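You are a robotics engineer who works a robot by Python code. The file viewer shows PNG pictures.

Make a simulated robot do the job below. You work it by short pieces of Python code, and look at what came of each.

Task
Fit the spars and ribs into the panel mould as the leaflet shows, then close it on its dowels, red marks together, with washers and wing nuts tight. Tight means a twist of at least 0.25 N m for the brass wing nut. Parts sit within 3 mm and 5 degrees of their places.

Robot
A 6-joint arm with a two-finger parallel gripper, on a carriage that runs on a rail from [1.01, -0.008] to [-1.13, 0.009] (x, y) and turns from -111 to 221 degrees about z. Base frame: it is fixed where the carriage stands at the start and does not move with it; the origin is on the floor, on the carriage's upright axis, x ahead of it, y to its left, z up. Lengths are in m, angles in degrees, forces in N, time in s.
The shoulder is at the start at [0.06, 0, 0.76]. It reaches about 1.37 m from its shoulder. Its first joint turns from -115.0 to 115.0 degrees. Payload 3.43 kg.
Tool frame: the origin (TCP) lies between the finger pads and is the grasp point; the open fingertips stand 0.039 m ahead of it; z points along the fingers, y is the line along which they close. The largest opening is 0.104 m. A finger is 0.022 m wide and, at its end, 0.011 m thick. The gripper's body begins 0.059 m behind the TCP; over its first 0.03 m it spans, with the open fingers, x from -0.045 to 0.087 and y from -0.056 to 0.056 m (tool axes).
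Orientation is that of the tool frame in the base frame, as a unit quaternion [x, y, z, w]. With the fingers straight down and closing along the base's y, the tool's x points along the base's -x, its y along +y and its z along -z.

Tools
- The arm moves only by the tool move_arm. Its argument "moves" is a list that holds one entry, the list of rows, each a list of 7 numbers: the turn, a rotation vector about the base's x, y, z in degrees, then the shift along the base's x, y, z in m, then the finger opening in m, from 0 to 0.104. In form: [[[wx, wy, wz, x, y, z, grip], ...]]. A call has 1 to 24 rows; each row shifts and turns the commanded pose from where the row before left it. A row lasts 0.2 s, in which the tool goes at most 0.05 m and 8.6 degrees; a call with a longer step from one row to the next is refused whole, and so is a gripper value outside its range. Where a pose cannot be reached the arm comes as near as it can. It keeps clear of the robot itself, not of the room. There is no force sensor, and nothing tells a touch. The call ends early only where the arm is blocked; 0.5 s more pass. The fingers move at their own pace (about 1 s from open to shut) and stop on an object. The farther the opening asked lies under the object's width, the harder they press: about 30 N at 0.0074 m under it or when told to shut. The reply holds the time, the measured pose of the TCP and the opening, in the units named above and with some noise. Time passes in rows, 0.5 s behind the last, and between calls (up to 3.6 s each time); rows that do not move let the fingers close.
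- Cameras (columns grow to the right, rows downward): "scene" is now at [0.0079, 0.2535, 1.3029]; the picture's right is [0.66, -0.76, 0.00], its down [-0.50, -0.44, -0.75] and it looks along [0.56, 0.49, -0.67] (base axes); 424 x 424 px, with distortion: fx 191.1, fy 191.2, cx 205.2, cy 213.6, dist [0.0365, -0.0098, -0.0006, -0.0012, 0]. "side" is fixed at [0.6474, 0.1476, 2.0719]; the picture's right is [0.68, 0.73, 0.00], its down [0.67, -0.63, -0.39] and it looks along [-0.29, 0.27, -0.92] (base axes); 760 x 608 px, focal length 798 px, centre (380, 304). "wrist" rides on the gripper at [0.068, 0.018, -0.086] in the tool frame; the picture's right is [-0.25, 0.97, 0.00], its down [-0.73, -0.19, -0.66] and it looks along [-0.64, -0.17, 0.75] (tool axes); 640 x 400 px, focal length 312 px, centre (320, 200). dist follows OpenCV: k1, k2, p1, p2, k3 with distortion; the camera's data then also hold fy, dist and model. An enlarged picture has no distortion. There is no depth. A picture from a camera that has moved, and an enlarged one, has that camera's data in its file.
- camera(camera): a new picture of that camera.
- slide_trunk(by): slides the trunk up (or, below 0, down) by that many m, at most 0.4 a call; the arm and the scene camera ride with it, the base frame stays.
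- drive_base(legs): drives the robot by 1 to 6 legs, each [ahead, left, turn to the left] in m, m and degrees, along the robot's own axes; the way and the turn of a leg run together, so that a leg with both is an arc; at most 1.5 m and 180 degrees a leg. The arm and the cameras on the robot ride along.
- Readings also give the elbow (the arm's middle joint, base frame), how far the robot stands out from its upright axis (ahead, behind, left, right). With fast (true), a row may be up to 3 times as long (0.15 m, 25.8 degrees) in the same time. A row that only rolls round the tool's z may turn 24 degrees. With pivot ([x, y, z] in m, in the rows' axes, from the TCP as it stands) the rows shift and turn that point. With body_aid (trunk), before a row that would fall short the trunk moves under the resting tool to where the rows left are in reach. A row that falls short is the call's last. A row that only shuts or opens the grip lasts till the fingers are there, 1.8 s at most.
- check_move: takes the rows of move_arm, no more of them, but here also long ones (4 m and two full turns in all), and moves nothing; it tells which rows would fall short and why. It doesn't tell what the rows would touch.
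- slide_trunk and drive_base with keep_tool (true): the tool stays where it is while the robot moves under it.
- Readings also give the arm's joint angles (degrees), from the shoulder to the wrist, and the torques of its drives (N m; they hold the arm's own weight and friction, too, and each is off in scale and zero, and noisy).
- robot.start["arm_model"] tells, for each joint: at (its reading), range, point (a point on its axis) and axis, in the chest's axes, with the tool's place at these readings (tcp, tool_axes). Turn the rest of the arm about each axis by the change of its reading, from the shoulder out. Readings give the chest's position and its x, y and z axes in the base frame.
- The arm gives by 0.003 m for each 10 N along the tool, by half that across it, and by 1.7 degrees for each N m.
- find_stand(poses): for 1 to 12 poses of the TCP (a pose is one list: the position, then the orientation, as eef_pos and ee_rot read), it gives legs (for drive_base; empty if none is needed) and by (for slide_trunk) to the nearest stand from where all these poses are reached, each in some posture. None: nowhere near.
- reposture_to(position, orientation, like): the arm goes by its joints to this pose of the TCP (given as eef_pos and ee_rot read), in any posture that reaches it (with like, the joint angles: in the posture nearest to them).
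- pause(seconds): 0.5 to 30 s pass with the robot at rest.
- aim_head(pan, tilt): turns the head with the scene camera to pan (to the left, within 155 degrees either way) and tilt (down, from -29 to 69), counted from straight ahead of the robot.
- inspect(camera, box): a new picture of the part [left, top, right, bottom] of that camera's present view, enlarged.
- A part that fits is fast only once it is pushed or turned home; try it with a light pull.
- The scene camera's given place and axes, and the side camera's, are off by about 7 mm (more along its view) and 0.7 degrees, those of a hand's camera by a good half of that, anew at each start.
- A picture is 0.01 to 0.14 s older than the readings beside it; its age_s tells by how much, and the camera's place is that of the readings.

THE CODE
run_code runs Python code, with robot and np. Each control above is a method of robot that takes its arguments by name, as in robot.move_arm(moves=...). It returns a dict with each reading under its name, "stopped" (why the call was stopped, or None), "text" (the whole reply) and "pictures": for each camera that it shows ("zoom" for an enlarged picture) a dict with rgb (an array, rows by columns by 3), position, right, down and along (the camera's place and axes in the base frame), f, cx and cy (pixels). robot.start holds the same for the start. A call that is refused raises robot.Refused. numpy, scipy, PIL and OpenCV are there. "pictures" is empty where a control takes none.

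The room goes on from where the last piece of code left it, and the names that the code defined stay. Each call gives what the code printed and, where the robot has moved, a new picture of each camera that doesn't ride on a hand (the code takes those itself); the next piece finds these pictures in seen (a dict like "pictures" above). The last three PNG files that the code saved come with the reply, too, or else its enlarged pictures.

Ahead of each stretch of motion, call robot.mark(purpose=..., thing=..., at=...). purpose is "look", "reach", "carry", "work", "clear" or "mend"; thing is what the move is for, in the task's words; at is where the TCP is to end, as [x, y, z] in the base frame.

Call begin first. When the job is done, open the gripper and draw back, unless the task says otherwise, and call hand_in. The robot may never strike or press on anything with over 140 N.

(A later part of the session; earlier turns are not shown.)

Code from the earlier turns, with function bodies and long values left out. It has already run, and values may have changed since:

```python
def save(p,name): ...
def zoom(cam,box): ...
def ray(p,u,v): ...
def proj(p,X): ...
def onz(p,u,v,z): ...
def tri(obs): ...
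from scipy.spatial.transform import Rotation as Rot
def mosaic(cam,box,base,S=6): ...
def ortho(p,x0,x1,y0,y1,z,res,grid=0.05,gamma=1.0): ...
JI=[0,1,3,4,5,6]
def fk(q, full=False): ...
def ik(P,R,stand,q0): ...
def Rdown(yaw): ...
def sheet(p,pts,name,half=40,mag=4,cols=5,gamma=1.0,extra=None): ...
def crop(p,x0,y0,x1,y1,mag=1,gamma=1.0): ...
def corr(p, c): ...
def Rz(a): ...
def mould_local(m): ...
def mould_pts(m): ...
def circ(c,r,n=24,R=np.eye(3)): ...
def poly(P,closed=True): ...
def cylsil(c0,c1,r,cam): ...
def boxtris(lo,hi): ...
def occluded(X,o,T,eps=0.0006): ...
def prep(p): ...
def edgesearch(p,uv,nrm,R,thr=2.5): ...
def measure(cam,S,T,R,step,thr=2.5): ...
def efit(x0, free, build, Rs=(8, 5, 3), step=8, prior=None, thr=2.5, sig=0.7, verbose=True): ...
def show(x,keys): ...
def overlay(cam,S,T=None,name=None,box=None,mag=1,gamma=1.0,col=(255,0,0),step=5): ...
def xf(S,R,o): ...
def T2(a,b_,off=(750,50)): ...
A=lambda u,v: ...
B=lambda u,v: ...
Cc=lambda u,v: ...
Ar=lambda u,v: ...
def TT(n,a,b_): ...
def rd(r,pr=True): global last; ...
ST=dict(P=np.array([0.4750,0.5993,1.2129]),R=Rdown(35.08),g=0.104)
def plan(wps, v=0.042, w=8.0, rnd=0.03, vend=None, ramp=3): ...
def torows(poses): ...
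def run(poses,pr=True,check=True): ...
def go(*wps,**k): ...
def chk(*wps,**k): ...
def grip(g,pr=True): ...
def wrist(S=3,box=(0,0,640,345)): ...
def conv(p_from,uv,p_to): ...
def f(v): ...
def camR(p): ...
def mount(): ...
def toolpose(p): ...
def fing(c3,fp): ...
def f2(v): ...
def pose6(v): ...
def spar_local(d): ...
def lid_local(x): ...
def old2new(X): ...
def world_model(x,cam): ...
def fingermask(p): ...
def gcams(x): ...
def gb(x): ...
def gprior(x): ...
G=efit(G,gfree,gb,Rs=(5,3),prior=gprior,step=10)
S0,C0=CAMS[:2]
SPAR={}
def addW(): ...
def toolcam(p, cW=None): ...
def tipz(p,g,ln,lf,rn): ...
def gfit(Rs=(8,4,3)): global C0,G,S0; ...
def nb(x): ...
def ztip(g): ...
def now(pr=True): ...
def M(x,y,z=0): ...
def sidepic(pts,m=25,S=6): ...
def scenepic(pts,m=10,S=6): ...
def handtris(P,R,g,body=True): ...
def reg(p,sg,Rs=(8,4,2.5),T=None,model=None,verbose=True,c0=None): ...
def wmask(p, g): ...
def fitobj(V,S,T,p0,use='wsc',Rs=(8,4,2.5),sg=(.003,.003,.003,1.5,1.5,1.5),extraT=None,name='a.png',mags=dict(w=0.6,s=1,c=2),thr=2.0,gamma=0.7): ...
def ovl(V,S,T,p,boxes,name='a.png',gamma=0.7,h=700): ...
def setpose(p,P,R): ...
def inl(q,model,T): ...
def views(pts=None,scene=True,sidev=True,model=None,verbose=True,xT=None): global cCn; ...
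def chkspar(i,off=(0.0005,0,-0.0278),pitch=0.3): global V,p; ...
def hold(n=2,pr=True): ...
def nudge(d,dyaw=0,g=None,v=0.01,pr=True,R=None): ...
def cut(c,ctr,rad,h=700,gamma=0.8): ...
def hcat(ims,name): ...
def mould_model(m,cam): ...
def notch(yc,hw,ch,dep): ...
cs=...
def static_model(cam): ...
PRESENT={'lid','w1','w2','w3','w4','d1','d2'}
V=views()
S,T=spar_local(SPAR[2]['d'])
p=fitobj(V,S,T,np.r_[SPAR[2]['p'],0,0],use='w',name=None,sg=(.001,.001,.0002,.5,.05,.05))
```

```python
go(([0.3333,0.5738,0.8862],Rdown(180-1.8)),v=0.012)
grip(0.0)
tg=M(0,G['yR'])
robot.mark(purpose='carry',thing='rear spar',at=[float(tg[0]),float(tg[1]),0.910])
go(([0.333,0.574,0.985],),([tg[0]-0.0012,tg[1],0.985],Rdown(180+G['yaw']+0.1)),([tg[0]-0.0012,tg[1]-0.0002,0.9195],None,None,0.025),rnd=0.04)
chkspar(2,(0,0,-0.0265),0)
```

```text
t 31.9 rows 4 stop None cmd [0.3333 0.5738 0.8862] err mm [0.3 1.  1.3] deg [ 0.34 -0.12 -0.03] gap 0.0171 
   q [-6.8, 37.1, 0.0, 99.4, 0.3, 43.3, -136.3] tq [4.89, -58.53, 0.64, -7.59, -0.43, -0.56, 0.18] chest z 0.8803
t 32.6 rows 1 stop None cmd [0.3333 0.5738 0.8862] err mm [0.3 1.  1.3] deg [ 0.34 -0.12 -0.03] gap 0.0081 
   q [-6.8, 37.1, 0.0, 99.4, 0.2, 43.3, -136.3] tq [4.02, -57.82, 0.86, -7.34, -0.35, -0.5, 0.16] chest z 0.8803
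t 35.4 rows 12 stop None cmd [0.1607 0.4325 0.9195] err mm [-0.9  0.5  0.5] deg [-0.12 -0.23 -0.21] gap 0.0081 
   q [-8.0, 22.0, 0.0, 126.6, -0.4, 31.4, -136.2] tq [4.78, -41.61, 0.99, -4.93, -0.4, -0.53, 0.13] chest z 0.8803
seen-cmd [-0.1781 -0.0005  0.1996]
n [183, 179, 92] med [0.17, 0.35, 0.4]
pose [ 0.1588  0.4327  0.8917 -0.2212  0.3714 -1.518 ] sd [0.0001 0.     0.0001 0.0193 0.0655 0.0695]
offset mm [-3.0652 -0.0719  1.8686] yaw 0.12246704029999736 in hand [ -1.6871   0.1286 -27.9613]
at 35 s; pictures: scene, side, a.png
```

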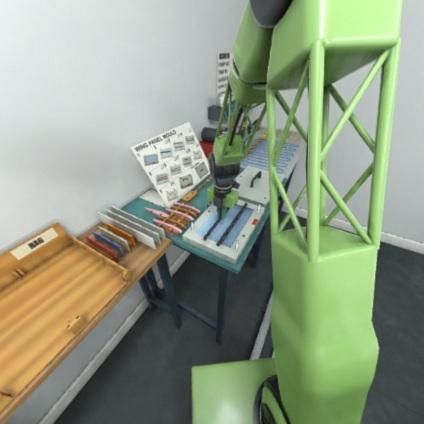

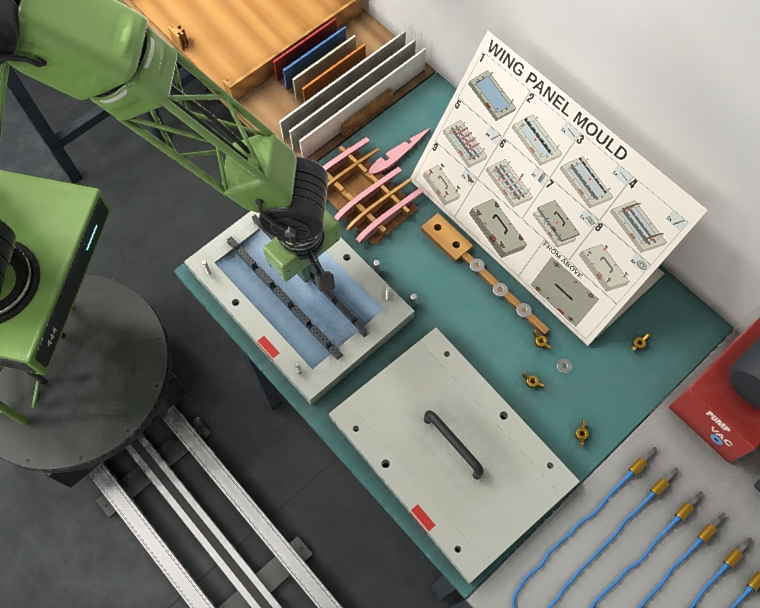

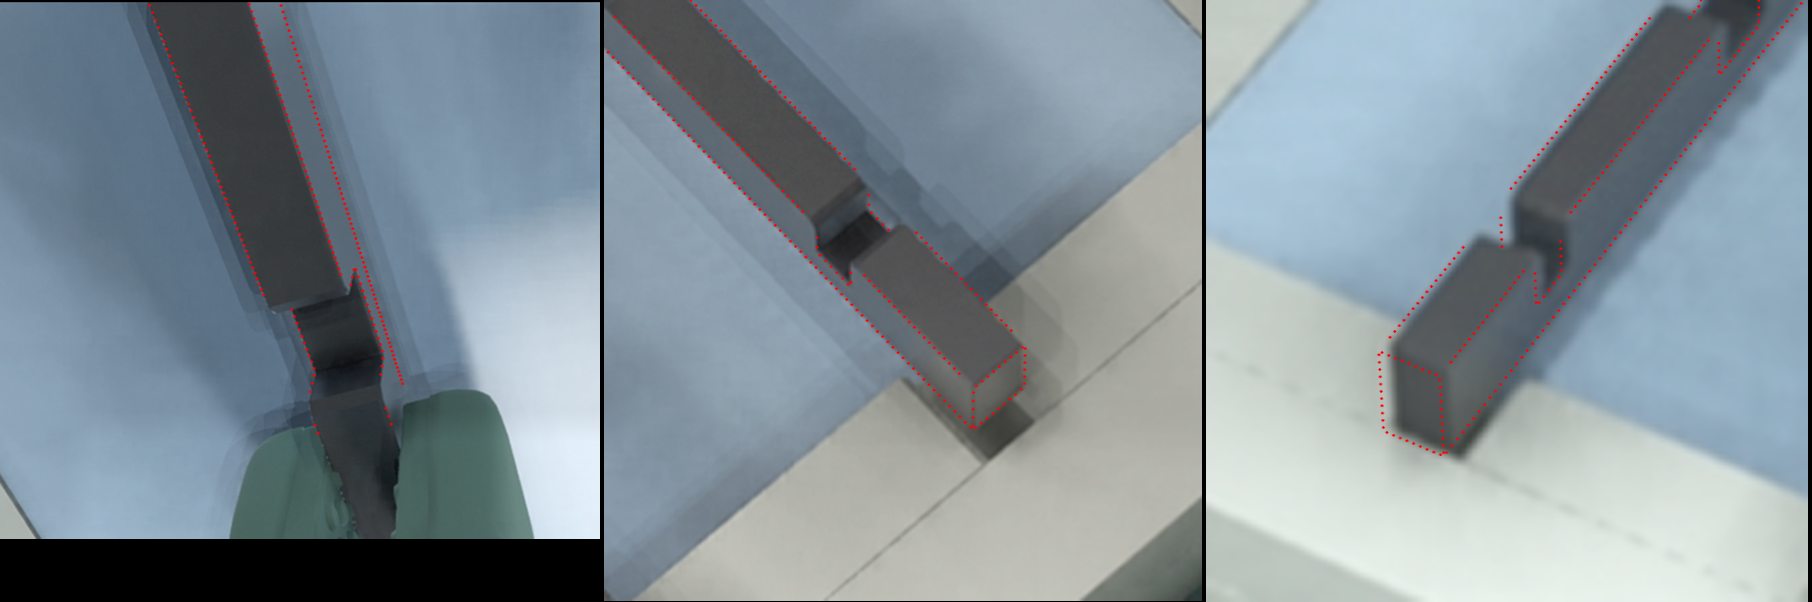

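```python
def fitobj(V,S,T,p0,use='wsc',Rs=(8,4,2.5),sg=(.003,.003,.003,1.5,1.5,1.5),extraT=None,name=None,thr=2.0,step=5,verbose=True):
    p0=np.array(p0,float);use=[k for k in use if k in V];ctr=p0[:3].copy()
    def cam(k,x):
        # small slack: shift and turn of the whole view about the object
        e=x['e'+k];c=dict(V[k]);Re=Rot.from_rotvec(e[3:]).as_matrix()
        c['position']=ctr+Re@(c['position']-ctr)+e[:3]
        for a in('right','down','along'): c[a]=Re@c[a]
        return c
    def b(x):
        R,o=pose6(x['p']);Tt=[xf(T,R,o)] if T is not None else []
        return [(cam(k,x),xf(S(V[k],R,o) if callable(S) else S,R,o),np.concatenate(Tt+[V[k]['T']]+([extraT] if extraT is not None else []))) for k in use]
    se=dict(w=np.array([.00012]*3+[.002]*3),s=np.array([.0001]*3+[.0003]*3),c=np.array([.0002]*3+[.0006]*3))
    x0=dict(p=p0,**{'e'+k:np.zeros(6) for k in use})
    x=efit(x0,['p']+['e'+k for k in use],b,Rs=Rs,step=step,thr=thr,verbose=verbose,prior=lambda y:np.concatenate([(y['p']-p0)/np.array(sg)[:len(p0)]]+[y['e'+k]/se[k] for k in use]))
    if verbose: print('pose',x['p'].round(5),'sd mm',(x['_sd']['p'][:3]*1000).round(2),x['_sd']['p'][3:].round(2),'slack mm',[(x['e'+k][:3]*1000).round(2) for k in use])
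    return x['p']
def mouldtris():
    T=[boxtris((-.16,-.11,-.03),(-.1402,.11,-0.0003)),boxtris((.1402,-.11,-.03),(.16,.11,-0.0003)),boxtris((-.16,-.11,-.03),(.16,-.0755,-0.0003)),boxtris((-.16,.0755,-.03),(.16,.11,-0.0003))]
    for xa,xb in((-.14,-.1252),(.1252,.14)):
        for ya,yb in((-.075,-.036),(-.024,.02),(.03,.075)): T.append(boxtris((xa,ya,-.03),(xb,yb,-0.0003)))
    return xf(np.concatenate(T),Rz(G['yaw']),M(0,0,0))
def chkspar(i,off=(0.0005,0,-0.0278),pitch=0.3,new=True):
    global V,p
    if new: V=views(verbose=False)
    print('seen-cmd',(V['P']-ST['P'])*1000)
    S,T=spar_local(SPAR[i]['d']);yy=G['yF'] if i==1 else G['yR'];tg=M(0,yy,0)
    p=fitobj(V,S,T,np.r_[V['P']+off,G['yaw'],pitch,0],Rs=(6,3,2),extraT=mouldtris(),sg=(.003,.003,.003,1.5,1.5,0.4))
    print('offset mm',(p[:3]-tg)*1000,'yaw',p[3]-G['yaw'],'in hand',(p[:3]-V['P'])*1000)
    ovl(V,S,T,p,[('w',M(0.03,yy,0.01),0.03),('s',M(0.12,yy,0.005),0.035),('c',M(-0.12,yy,0.005),0.035)],'a.png',h=600)
chkspar(2,(-0.0014,0,-0.027),0.3,new=False)
```

```text
seen-cmd [-0.1781 -0.0005  0.1996]
n [183, 180, 92] med [0.18, 0.17, 0.23]
pose [ 0.1589  0.4326  0.892  -0.194   0.3196 -1.224 ] sd mm [0.1  0.08 0.17] [0.03 0.07 0.1 ] slack mm [array([ 0.08, -0.08,  0.05]), array([0.02, 0.03, 0.02]), array([-0.3 ,  0.09, -0.2 ])]
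offset mm [-2.916  -0.1836  2.0963] yaw 0.14959567010718694 in hand [ -1.5379   0.0169 -27.7337]
at 35 s; pictures: a.png
```

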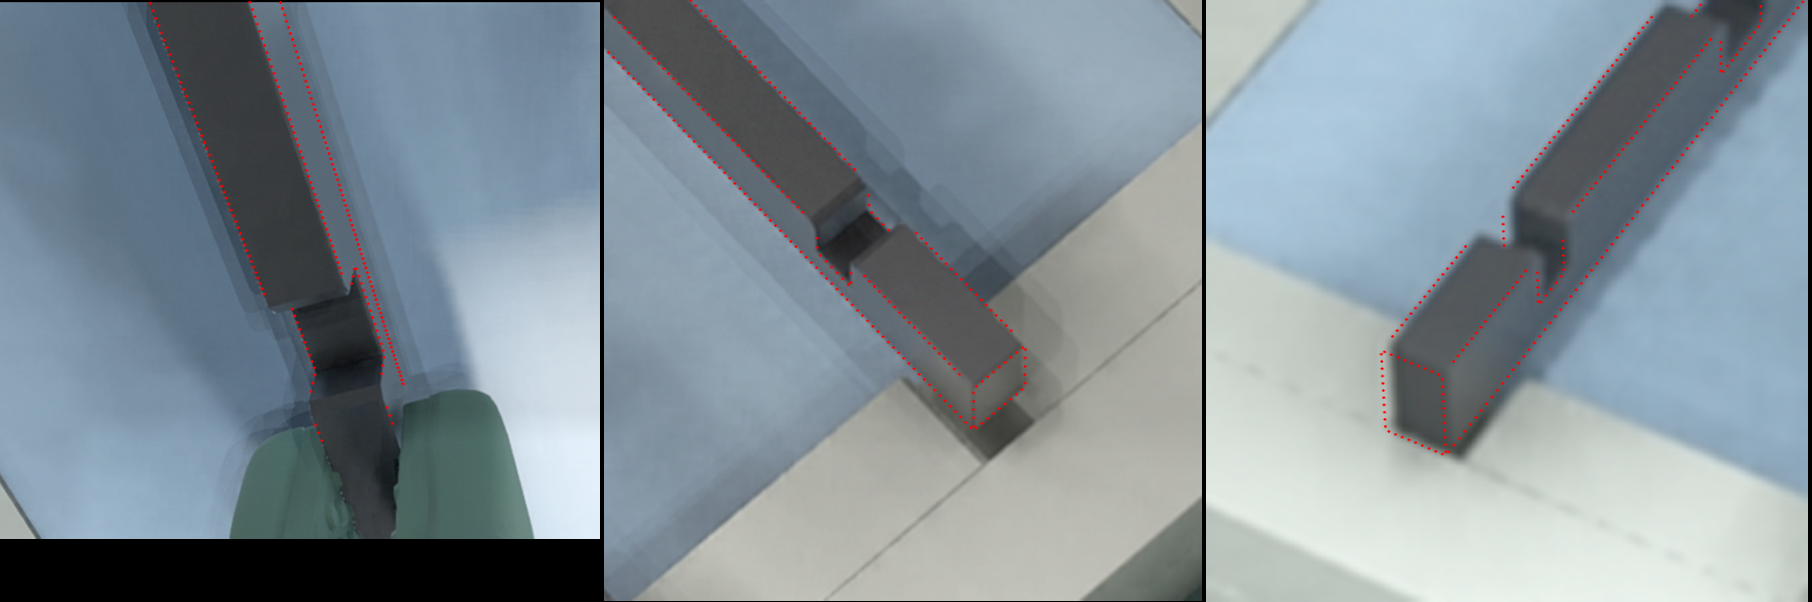

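```python
nudge([0.0028,0.00015,-0.0005],-0.15,R=Rot.from_euler('zy',[-0.15,-0.2],degrees=True).as_matrix())
chkspar(2,(-0.0015,0,-0.0277),0.2)
```

```text
t 35.9 rows 2 stop None cmd [0.1635 0.4327 0.919 ] err mm [0.5 0.3 0.2] deg [-0.11  0.09 -0.06] gap 0.0081 
   q [-7.8, 22.2, 0.0, 126.3, -0.3, 31.6, -136.5] tq [4.57, -42.01, 0.82, -4.71, -0.53, -0.67, 0.26] chest z 0.8803
seen-cmd [ 0.9789 -0.223   0.696 ]
n [184, 180, 89] med [0.21, 0.23, 0.23]
pose [ 0.1629  0.4325  0.892  -0.2006  0.3897 -1.1982] sd mm [0.1  0.08 0.17] [0.03 0.07 0.1 ] slack mm [array([ 0.09, -0.08,  0.05]), array([0.02, 0.03, 0.02]), array([-0.33,  0.1 , -0.21])]
offset mm [ 1.0635 -0.2489  2.1356] yaw 0.14298737068050923 in hand [ -1.5154   0.0241 -27.6907]
at 36 s; pictures: scene, side, a.png
```

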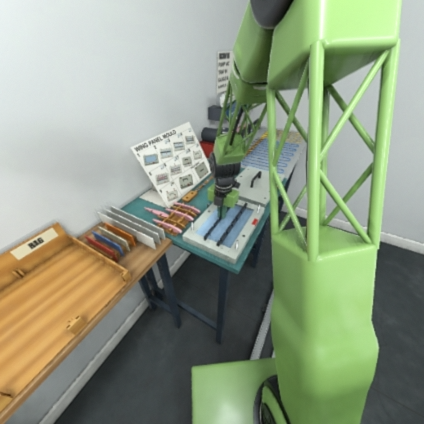

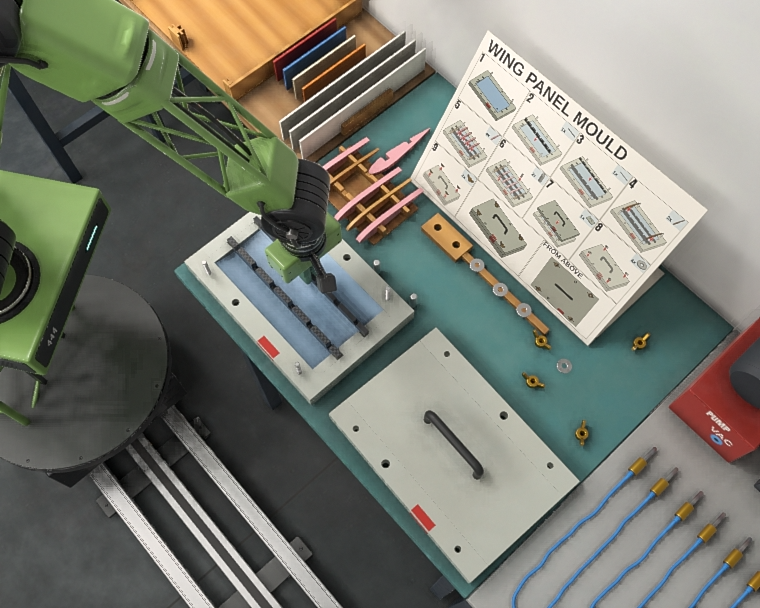

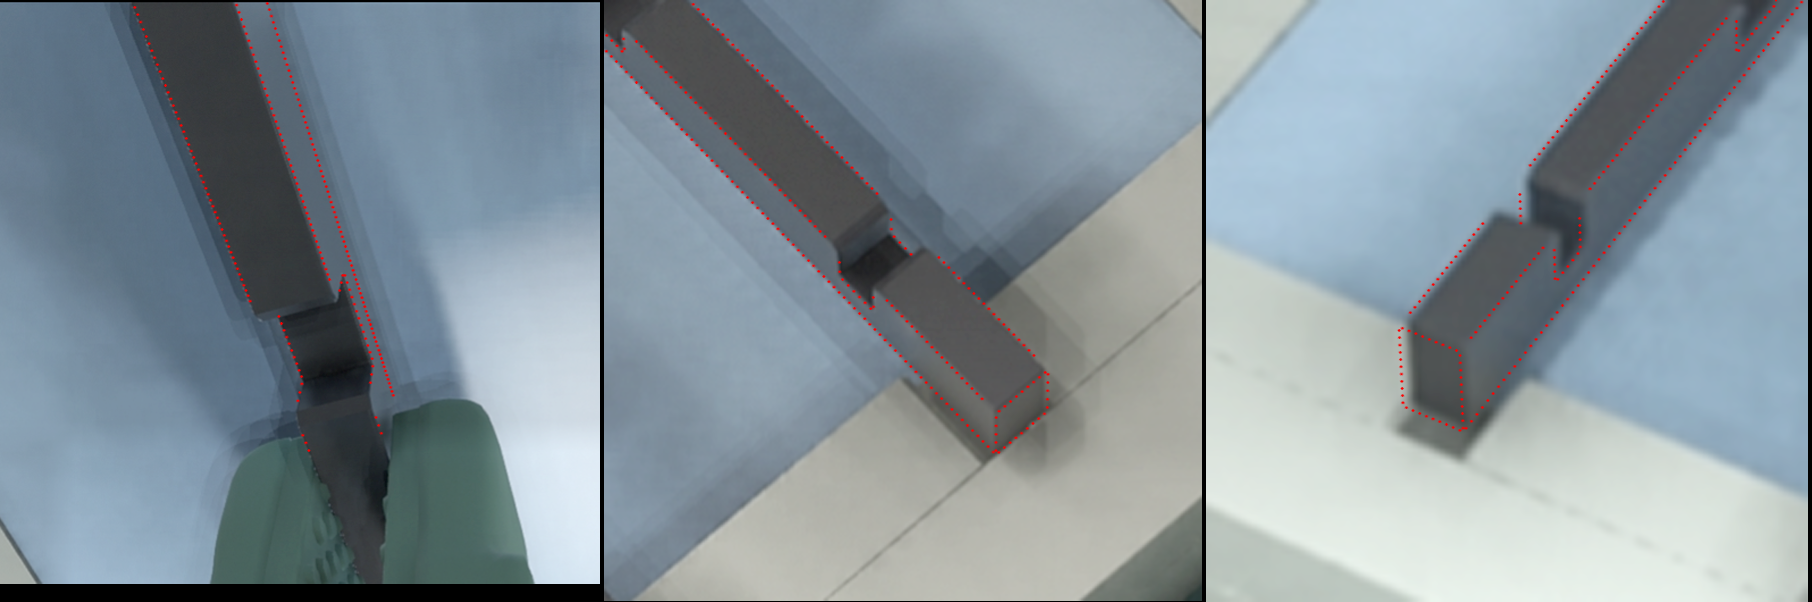

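```python
def jac(q):
    P,R=fk(q);J=[]
    for k in range(6):
        d=np.array(q,float);d[k]+=1e-3;P2,R2=fk(d);J.append(np.r_[(P2-P)/1e-3,Rot.from_matrix(R2@R.T).as_rotvec(degrees=True)/1e-3])
    return np.array(J).T
HEAD=35.1
def qnow(): return np.array([last['joint angles'][j] for j in JI])
def jerr(V):
    Rc=Rz(HEAD);e=np.r_[Rc.T@(V['P']-ST['P']),Rc.T@Rot.from_matrix(V['R']@ST['R'].T).as_rotvec(degrees=True)]
    return np.linalg.solve(jac(qnow()),e)
print('joint err',jerr(V).round(3))
nudge([-0.0009,0.0003,-0.0012])
chkspar(2,(-0.0015,0,-0.0277),0.3);print('joint err',jerr(V).round(3))
```

```text
joint err [-0.006  0.047 -0.239 -0.449  0.507  0.349]
t 36.4 rows 2 stop None cmd [0.1626 0.433  0.9178] err mm [ 0.6  0.8 -0.6] deg [-0.12 -0.03 -0.06] gap 0.0081 
   q [-7.9, 22.3, 0.0, 126.5, -0.4, 31.3, -136.3] tq [4.65, -42.15, 0.87, -5.64, -0.38, -0.37, 0.14] chest z 0.8803
seen-cmd [ 0.1971 -0.0946 -0.2766]
n [187, 180, 92] med [0.2, 0.22, 0.25]
pose [ 0.1611  0.433   0.8896 -0.2103  0.3433 -1.2641] sd mm [0.1  0.08 0.17] [0.03 0.07 0.1 ] slack mm [array([ 0.07, -0.05,  0.07]), array([0.03, 0.01, 0.01]), array([-0.3,  0.1, -0.2])]
offset mm [-0.7173  0.2273 -0.2423] yaw 0.13329443424315957 in hand [ -1.6144   0.0719 -27.8961]
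joint err [-0.083  0.093 -0.137 -0.535  0.369  0.487]
at 36 s; pictures: scene, side, a.png
```

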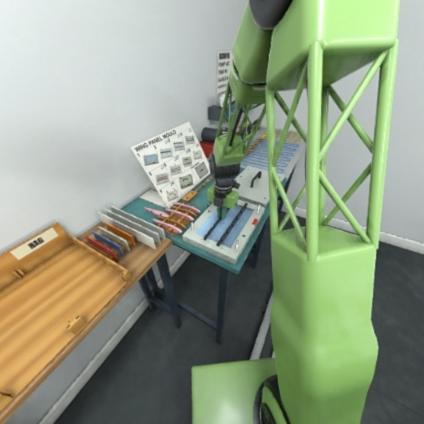

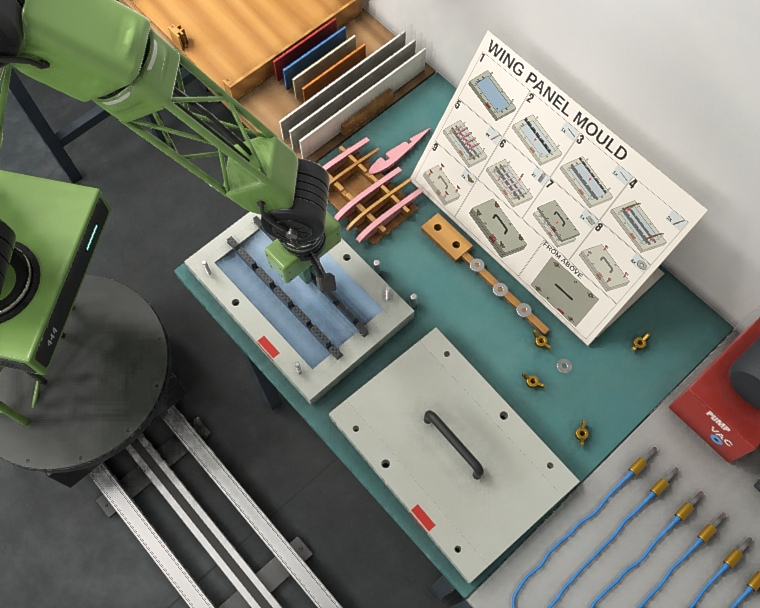

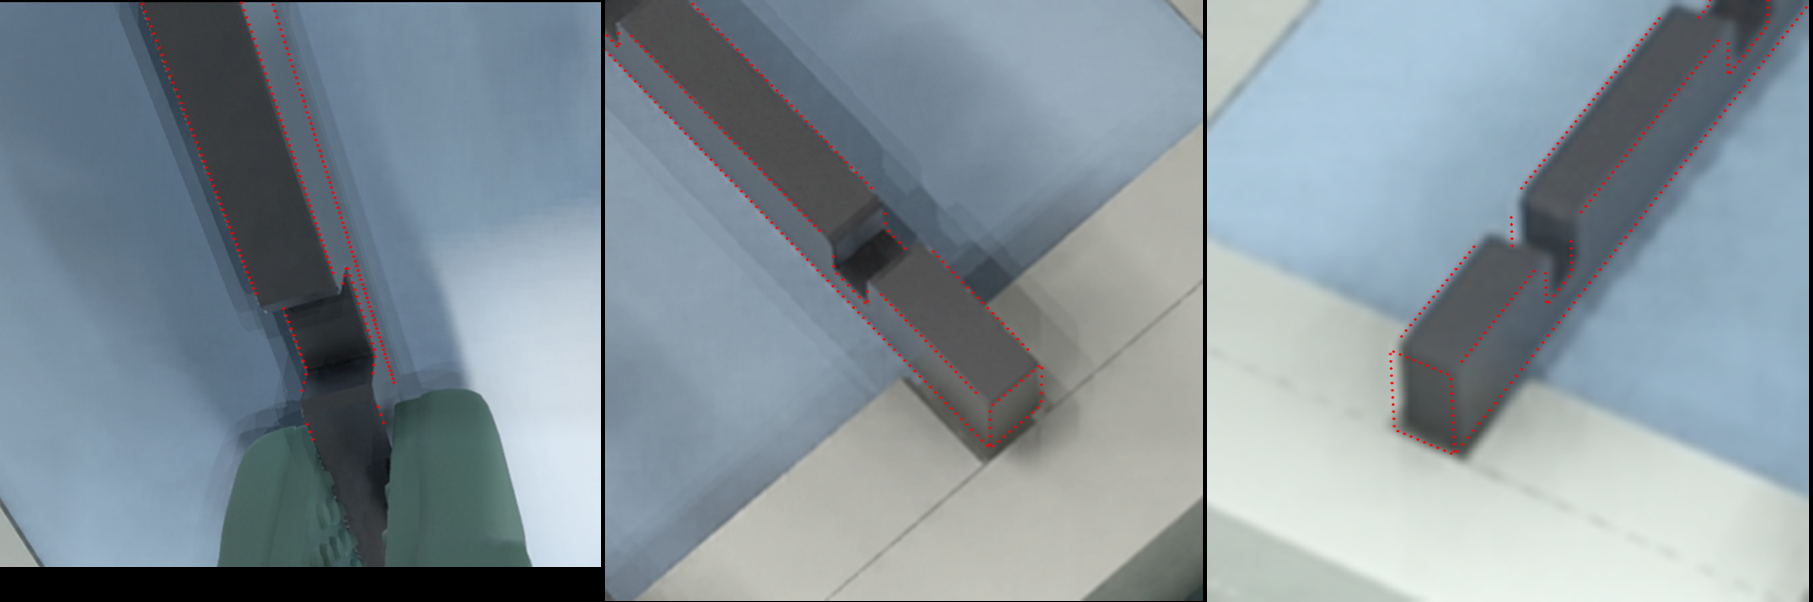

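```python
rd(robot.pause(seconds=0.6))
chkspar(2,(-0.0015,0,-0.0277),0.3);print('joint err',jerr(V).round(3))
```

```text
t 37.0 stop None pos [0.1633, 0.4336, 0.9174] rot [1.0, -0.004, 0.002, 0.001] gap 0.0081 
  q [-7.9, 22.3, 0.0, 126.5, -0.4, 31.3, -136.3] tq [5.58, -41.91, 0.85, -5.13, -0.31, -0.47, 0.1] base [-0.3128, 0.0034, 35.3] chest [-0.3123, 0.0027, 0.8803]
seen-cmd [ 0.3013 -0.1751 -0.1403]
n [182, 181, 91] med [0.21, 0.21, 0.25]
pose [ 0.1612  0.4329  0.8897 -0.2205  0.3339 -1.2255] sd mm [0.1  0.08 0.17] [0.03 0.07 0.1 ] slack mm [array([ 0.06, -0.05,  0.05]), array([0.02, 0.01, 0.01]), array([-0.24,  0.07, -0.17])]
offset mm [-0.639   0.1623 -0.1517] yaw 0.12309945988737839 in hand [ -1.6403   0.0874 -27.9417]
joint err [-0.065  0.081 -0.14  -0.509  0.371  0.453]
at 37 s; pictures: scene, side, a.png
```

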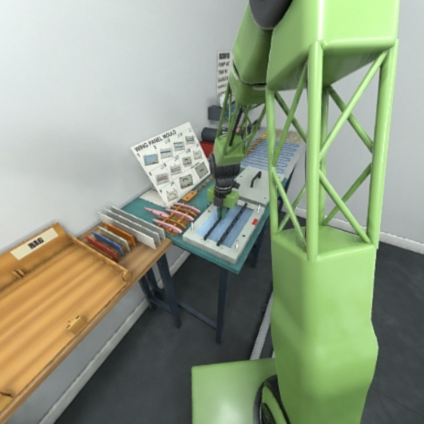

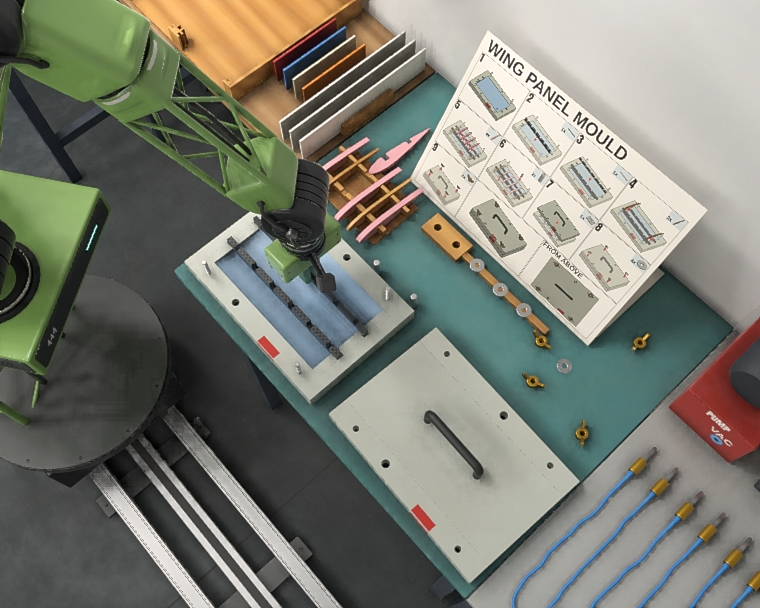

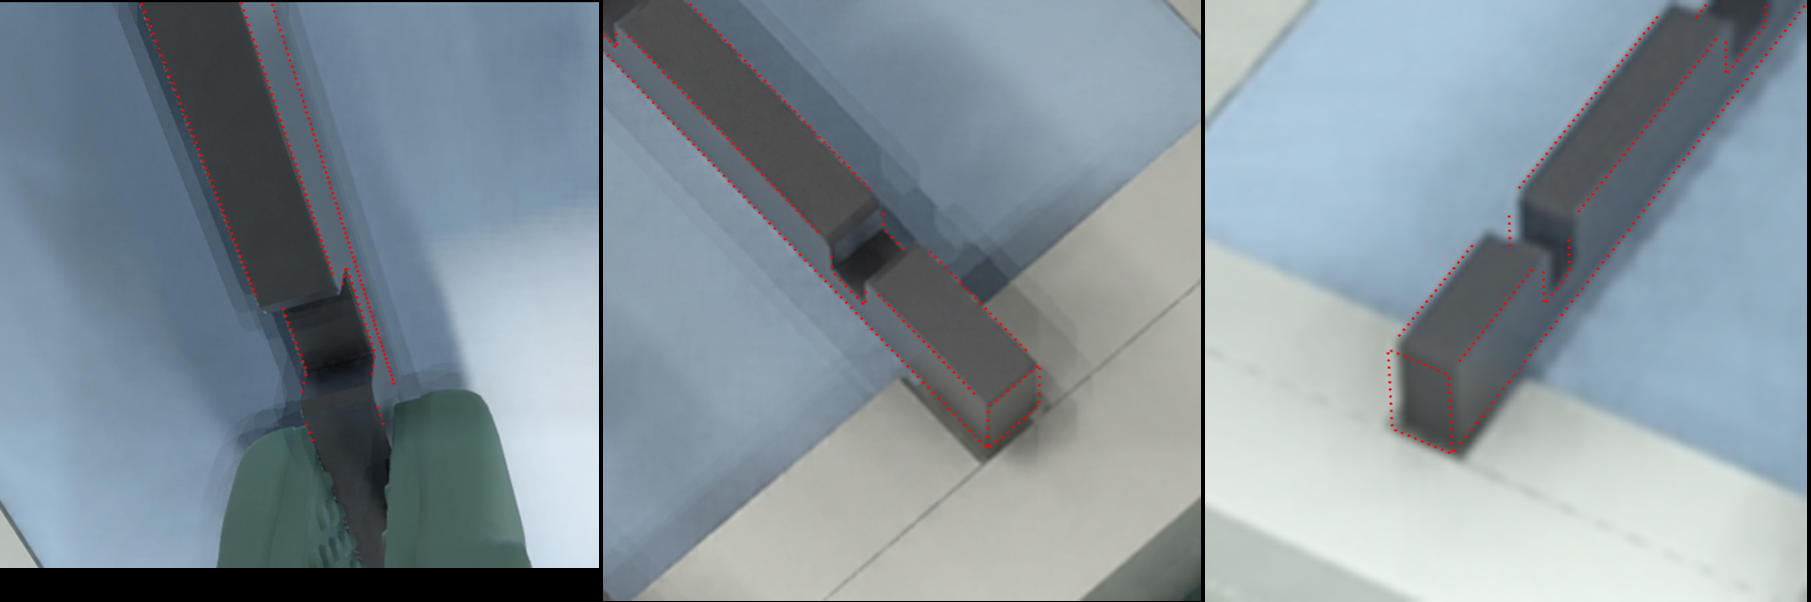

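```python
nudge([0.0002,0.0,-0.004],v=0.002)
chkspar(2,(-0.0015,0,-0.0277),0.3);print('joint err',jerr(V).round(3))
```

```text
t 38.3 rows 5 stop None cmd [0.1628 0.433  0.9138] err mm [ 0.1  0.5 -1. ] deg [-0.12 -0.03 -0.06] gap 0.0081 
   q [-7.9, 22.6, 0.0, 126.6, -0.4, 30.9, -136.3] tq [5.26, -41.32, 1.14, -4.21, -0.3, -0.57, 0.07] chest z 0.8803
seen-cmd [0.6694 0.2183 0.1025]
n [183, 177, 86] med [0.35, 0.22, 0.25]
pose [ 0.1619  0.4332  0.8862 -0.2697  0.2084 -1.1254] sd mm [0.11 0.08 0.18] [0.03 0.08 0.11] slack mm [array([ 0.03, -0.05,  0.08]), array([ 0.06,  0.01, -0.01]), array([-0.3 ,  0.08, -0.2 ])]
offset mm [ 0.0849  0.4921 -3.6257] yaw 0.07393100108843653 in hand [ -1.4845   0.0238 -27.6586]
joint err [-0.067  0.091 -0.212 -0.502  0.424  0.443]
at 38 s; pictures: scene, side, a.png
```

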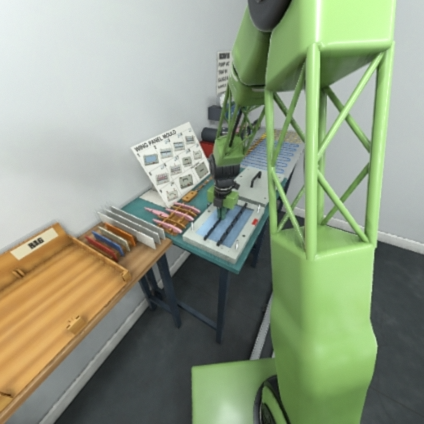

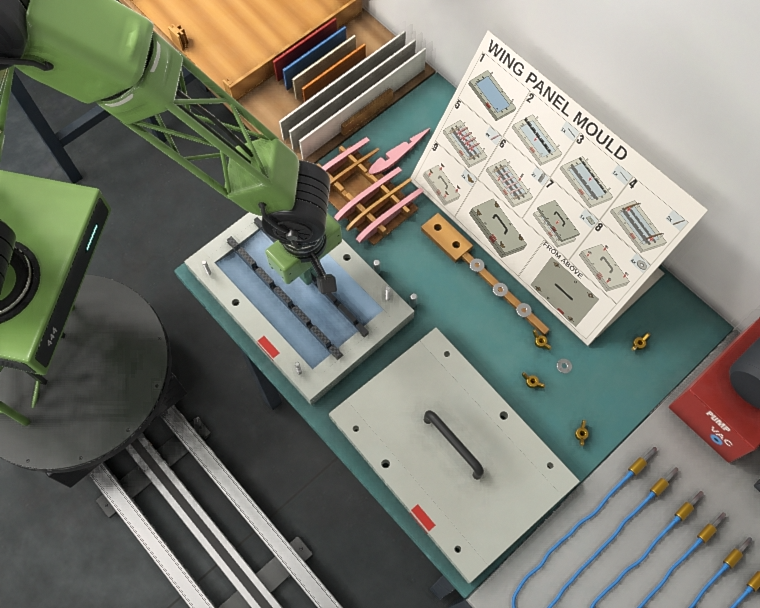

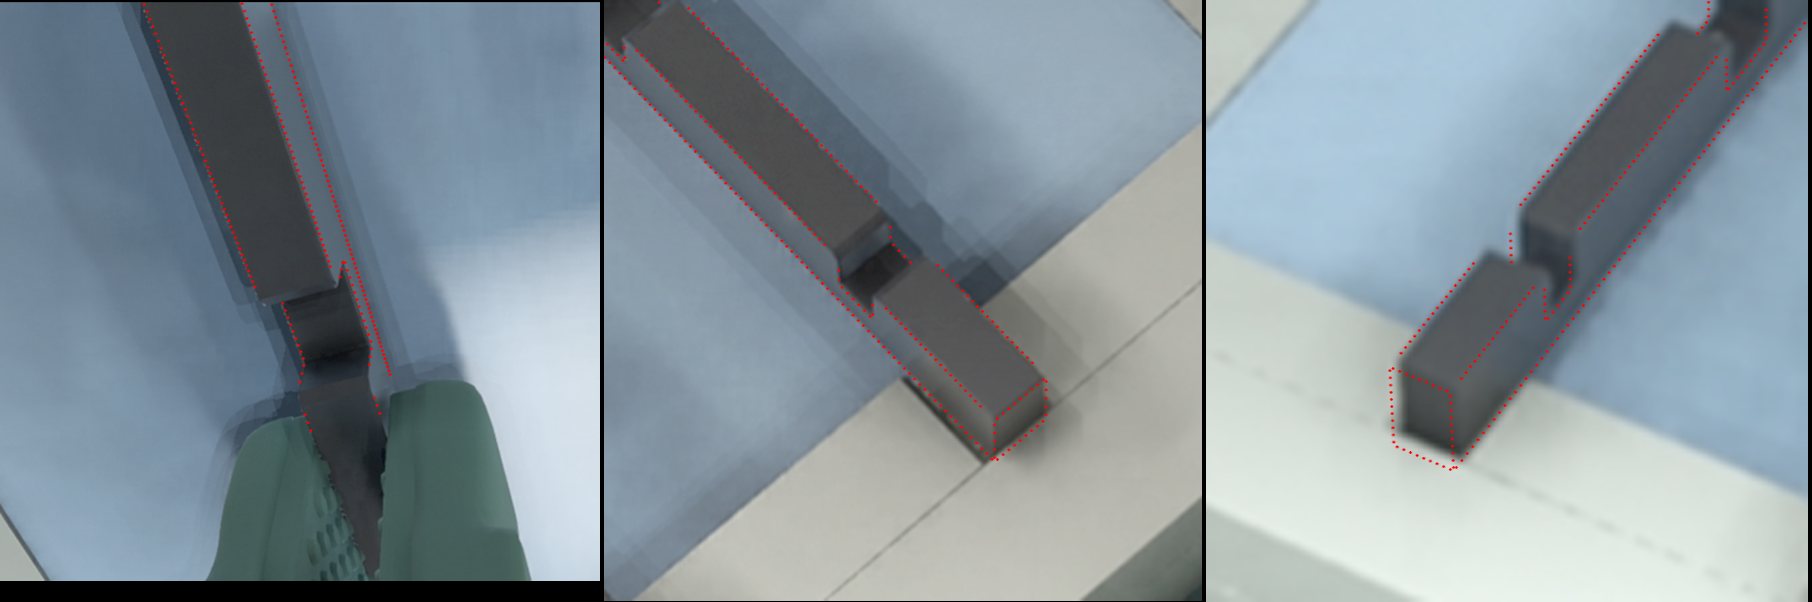

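```python
robot.mark(purpose='work',thing='rear spar',at=[0.1634,0.4327,0.911])
nudge([0.0,-0.0003,-0.006],v=0.004)
chkspar(2,(-0.0015,0,-0.0277),0.1)
# flat rib face, rectified
save(ortho(S0,0.045,0.11,0.635,0.80,0.872,0.00012,0.01).transpose(1,0,2)[:,::-1],'b.png')
```

```text
t 39.3 rows 4 stop None cmd [0.1628 0.4327 0.9078] err mm [-0.4  0.7  0. ] deg [-0.   -0.03 -0.06] gap 0.0081 
   q [-7.8, 22.9, 0.0, 127.0, -0.2, 30.2, -136.5] tq [4.6, -39.95, 0.79, -2.14, -0.85, -0.07, 0.31] chest z 0.8804
seen-cmd [ 0.3735 -0.1752  1.8412]
n [198, 154, 81] med [0.34, 0.21, 0.23]
pose [ 0.1621  0.4324  0.8831 -0.3507 -0.0769 -0.8624] sd mm [0.11 0.08 0.18] [0.03 0.08 0.1 ] slack mm [array([-0.06, -0.1 ,  0.05]), array([ 0.08,  0.07, -0.01]), array([-0.15, -0.01, -0.11])]
offset mm [ 0.2794 -0.3975 -6.7589] yaw -0.007053631375883607 in hand [ -0.9942  -0.1723 -26.5304]
at 39 s; pictures: scene, side, a.png, b.png
```

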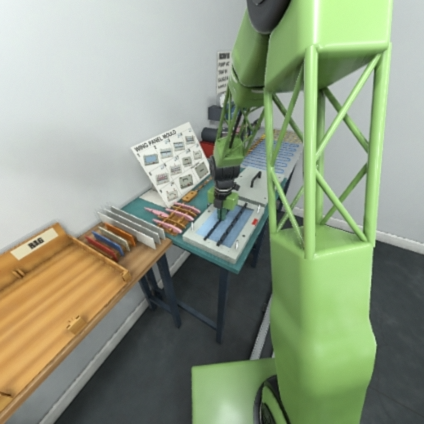

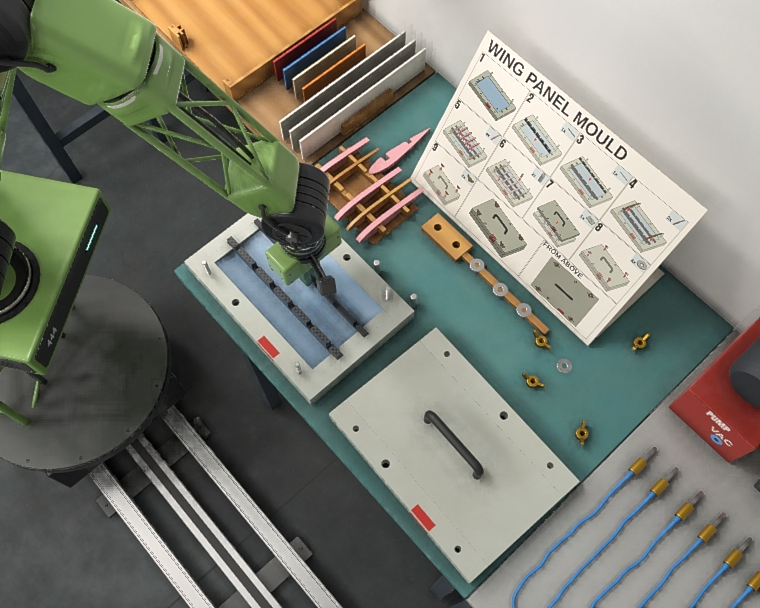

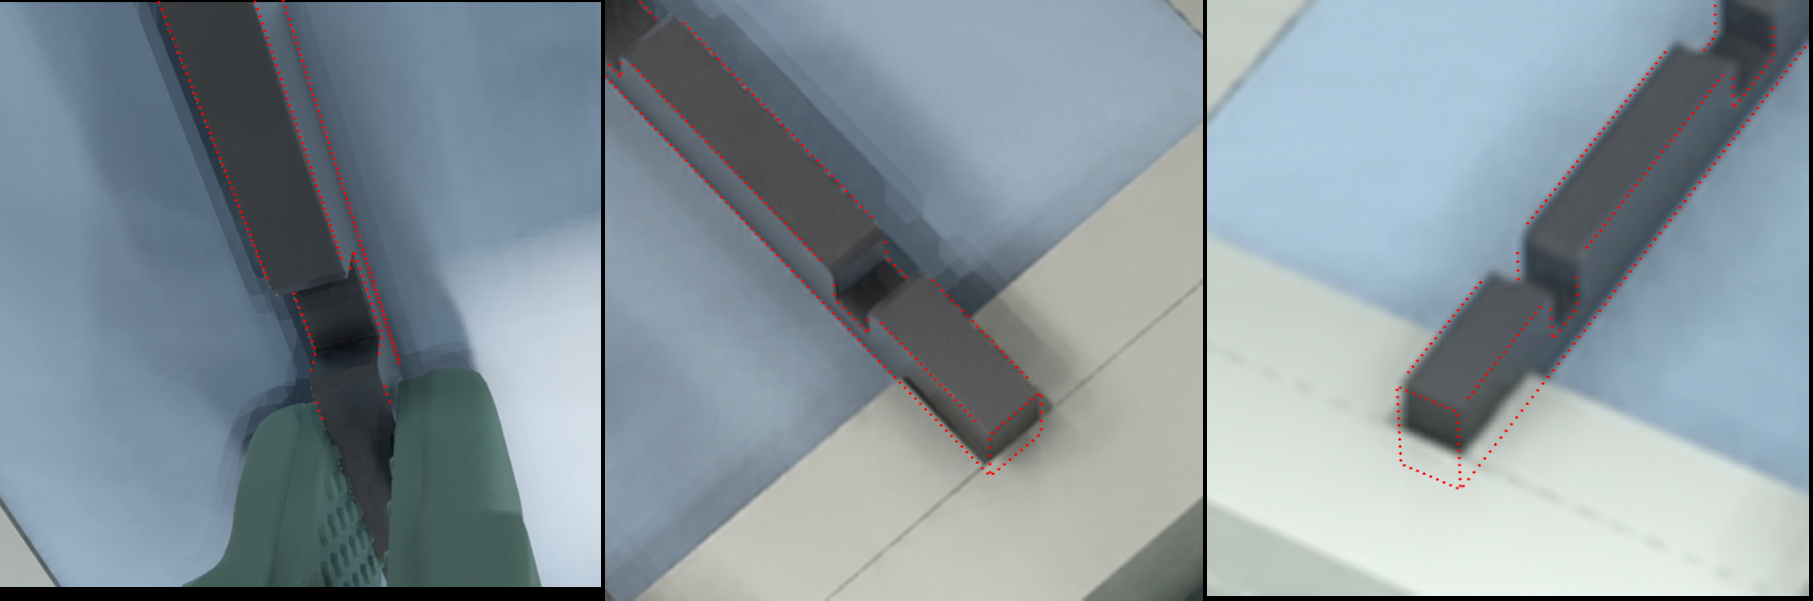

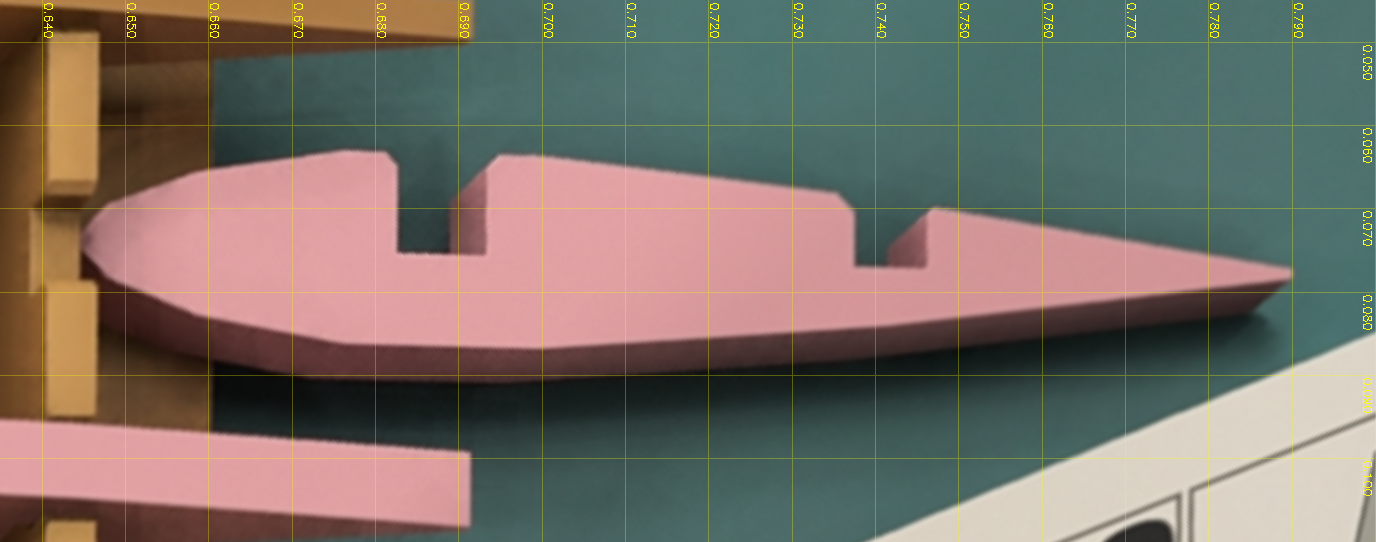

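```python
RB=dict(ry=np.array([-0.0745,-0.0715,-0.061,-0.0425,-0.0185,0.024,0.0745]),rt=np.array([0.0008,0.0045,0.0085,0.0116,0.0115,0.008,0.0007]),rn=np.array([-0.030,0.0055,0.0005,0.025,0.0045,0.0005]),tf=0.0045,tp=0.0025)
def rib_profile(x):
    y,t,n=x['ry'],x['rt'],x['rn'];ch=0.0015
    top=[(a,b_) for a,b_ in zip(y,t)]
    f=lambda a:-np.interp(a,y,t)
    def nt(c,w,d): return [(c+w+ch,f(c+w+ch)),(c+w,f(c+w)+ch),(c+w,d),(c-w,d),(c-w,f(c-w)+ch),(c-w-ch,f(c-w-ch))]
    bot=[(y[6],-t[6])]+nt(*n[3:])+[(y[4],-t[4])]+nt(*n[:3])+[(y[i],-t[i]) for i in(3,2,1,0)]
    return np.array(top+bot)
def rib_local(x,h):
    P=rib_profile(x);n=len(P)
    L=np.c_[np.full(n,-h),P];Rr=np.c_[np.full(n,h),P]
    S=[poly(L),poly(Rr),np.stack([L,Rr],1)[[0,6,7,9,10,11,12,16,17,18,19,n-1]]]
    T=[]
    for i in range(n):
        j=(i+1)%n;T+=[[L[i],L[j],Rr[j]],[L[i],Rr[j],Rr[i]]]
    for i in range(7,n-1):
        (ya,za),(yb,zb)=P[i],P[i+1]
        if abs(ya-yb)<1e-9: continue
        ta,tb=np.interp([ya,yb],x['ry'],x['rt'])
        for xx in(-h,h): T+=[[(xx,ya,za),(xx,yb,zb),(xx,yb,tb)],[(xx,ya,za),(xx,yb,tb),(xx,ya,ta)]]
    return np.concatenate(S),np.array(T,float)
def o2n(X): return old2new(X)+[0.0003,0,0]
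RIB={}
for k,(xa,xb) in dict(r0=(0.0237,0.0230),p1=(0.0519,0.0511),r3=(0.1078,0.1070),p4=(0.1361,0.1351),r5=(0.1639,0.1630)).items():
    RIB[k]=np.r_[o2n([(xa+xb)/2,0.6126,0.8738]),-0.38,0,0]
def flatpose(v):
    # flat rib: local z (top) -> +X, local x -> -Z ; then yaw, tilt
    R,o=pose6(v);return R@Rot.from_euler('y',90,degrees=True).as_matrix(),o
RIB['fl']=np.array([0.0758,0.7165,0.8672,-1.5,0,-2.6])
def railtris():
    return np.concatenate([boxtris((0.005,0.5795,0.86),(0.181,0.5865,0.8835)),boxtris((0.005,0.635,0.86),(0.181,0.641,0.8835))])
def rb(x):
    SS=[];TT_=[railtris()]
    for k in RIB:
        S,T=rib_local(x,x['tp'] if k[0]=='p' else x['tf']);R,o=flatpose(x[k]) if k=='fl' else pose6(x[k])
        SS.append(xf(S,R,o));TT_.append(xf(T,R,o))
    return [(c,np.concatenate(SS),np.concatenate(TT_)) for c in(S0,C0)]
x=dict(RB,**RIB)
x=efit(x,list(RIB),rb,Rs=(8,5),step=7)
x=efit(x,list(RIB)+list(RB),rb,Rs=(5,3,2.5),step=7,prior=lambda y:np.r_[(y['ry'][0]+y['ry'][6])/1e-5,(y['ry']-RB['ry'])/0.002])
show(x,list(RB)+list(RIB));XR=x
(c,S,T),(c2,_,_)=rb(x)
overlay(c,S,T,'a.png','auto',mag=1.8,step=7);overlay(c2,S,T,'b.png','auto',mag=2.2,step=7);
```

```text
n [1251, 657] med [0.26, 0.23]
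n [1224, 633] med [0.08, 0.19]
{'ry': array([-0.0746, -0.0712, -0.0599, -0.0423, -0.0179,  0.0253,  0.0746]), 'rt': array([0.    , 0.0042, 0.0086, 0.0115, 0.0115, 0.0075, 0.0006]), 'rn': array([-0.0301,  0.0054,  0.0006,  0.0248,  0.0043,  0.0006]), 'tf': 0.00449, 'tp': 0.00247, 'r0': array([ 0.0229,  0.6137,  0.8796, -0.3371,  0.3039,  0.051 ]), 'p1': array([ 0.051 ,  0.6136,  0.8797, -0.3017,  0.1416, -0.039 ]), 'r3': array([ 0.107 ,  0.613 ,  0.8797, -0.3387,  0.1757,  0.0665]), 'p4': array([ 0.1349,  0.613 ,  0.8796, -0.3386,  0.1168,  0.0039]), 'r5': array([ 0.163 ,  0.6128,  0.8796, -0.3638,  0.0893,  0.0163]), 'fl': array([ 0.076 ,  0.7169,  0.8682, -0.3634,  0.5893, -2.6427])}
at 39 s; pictures: a.png, b.png
```

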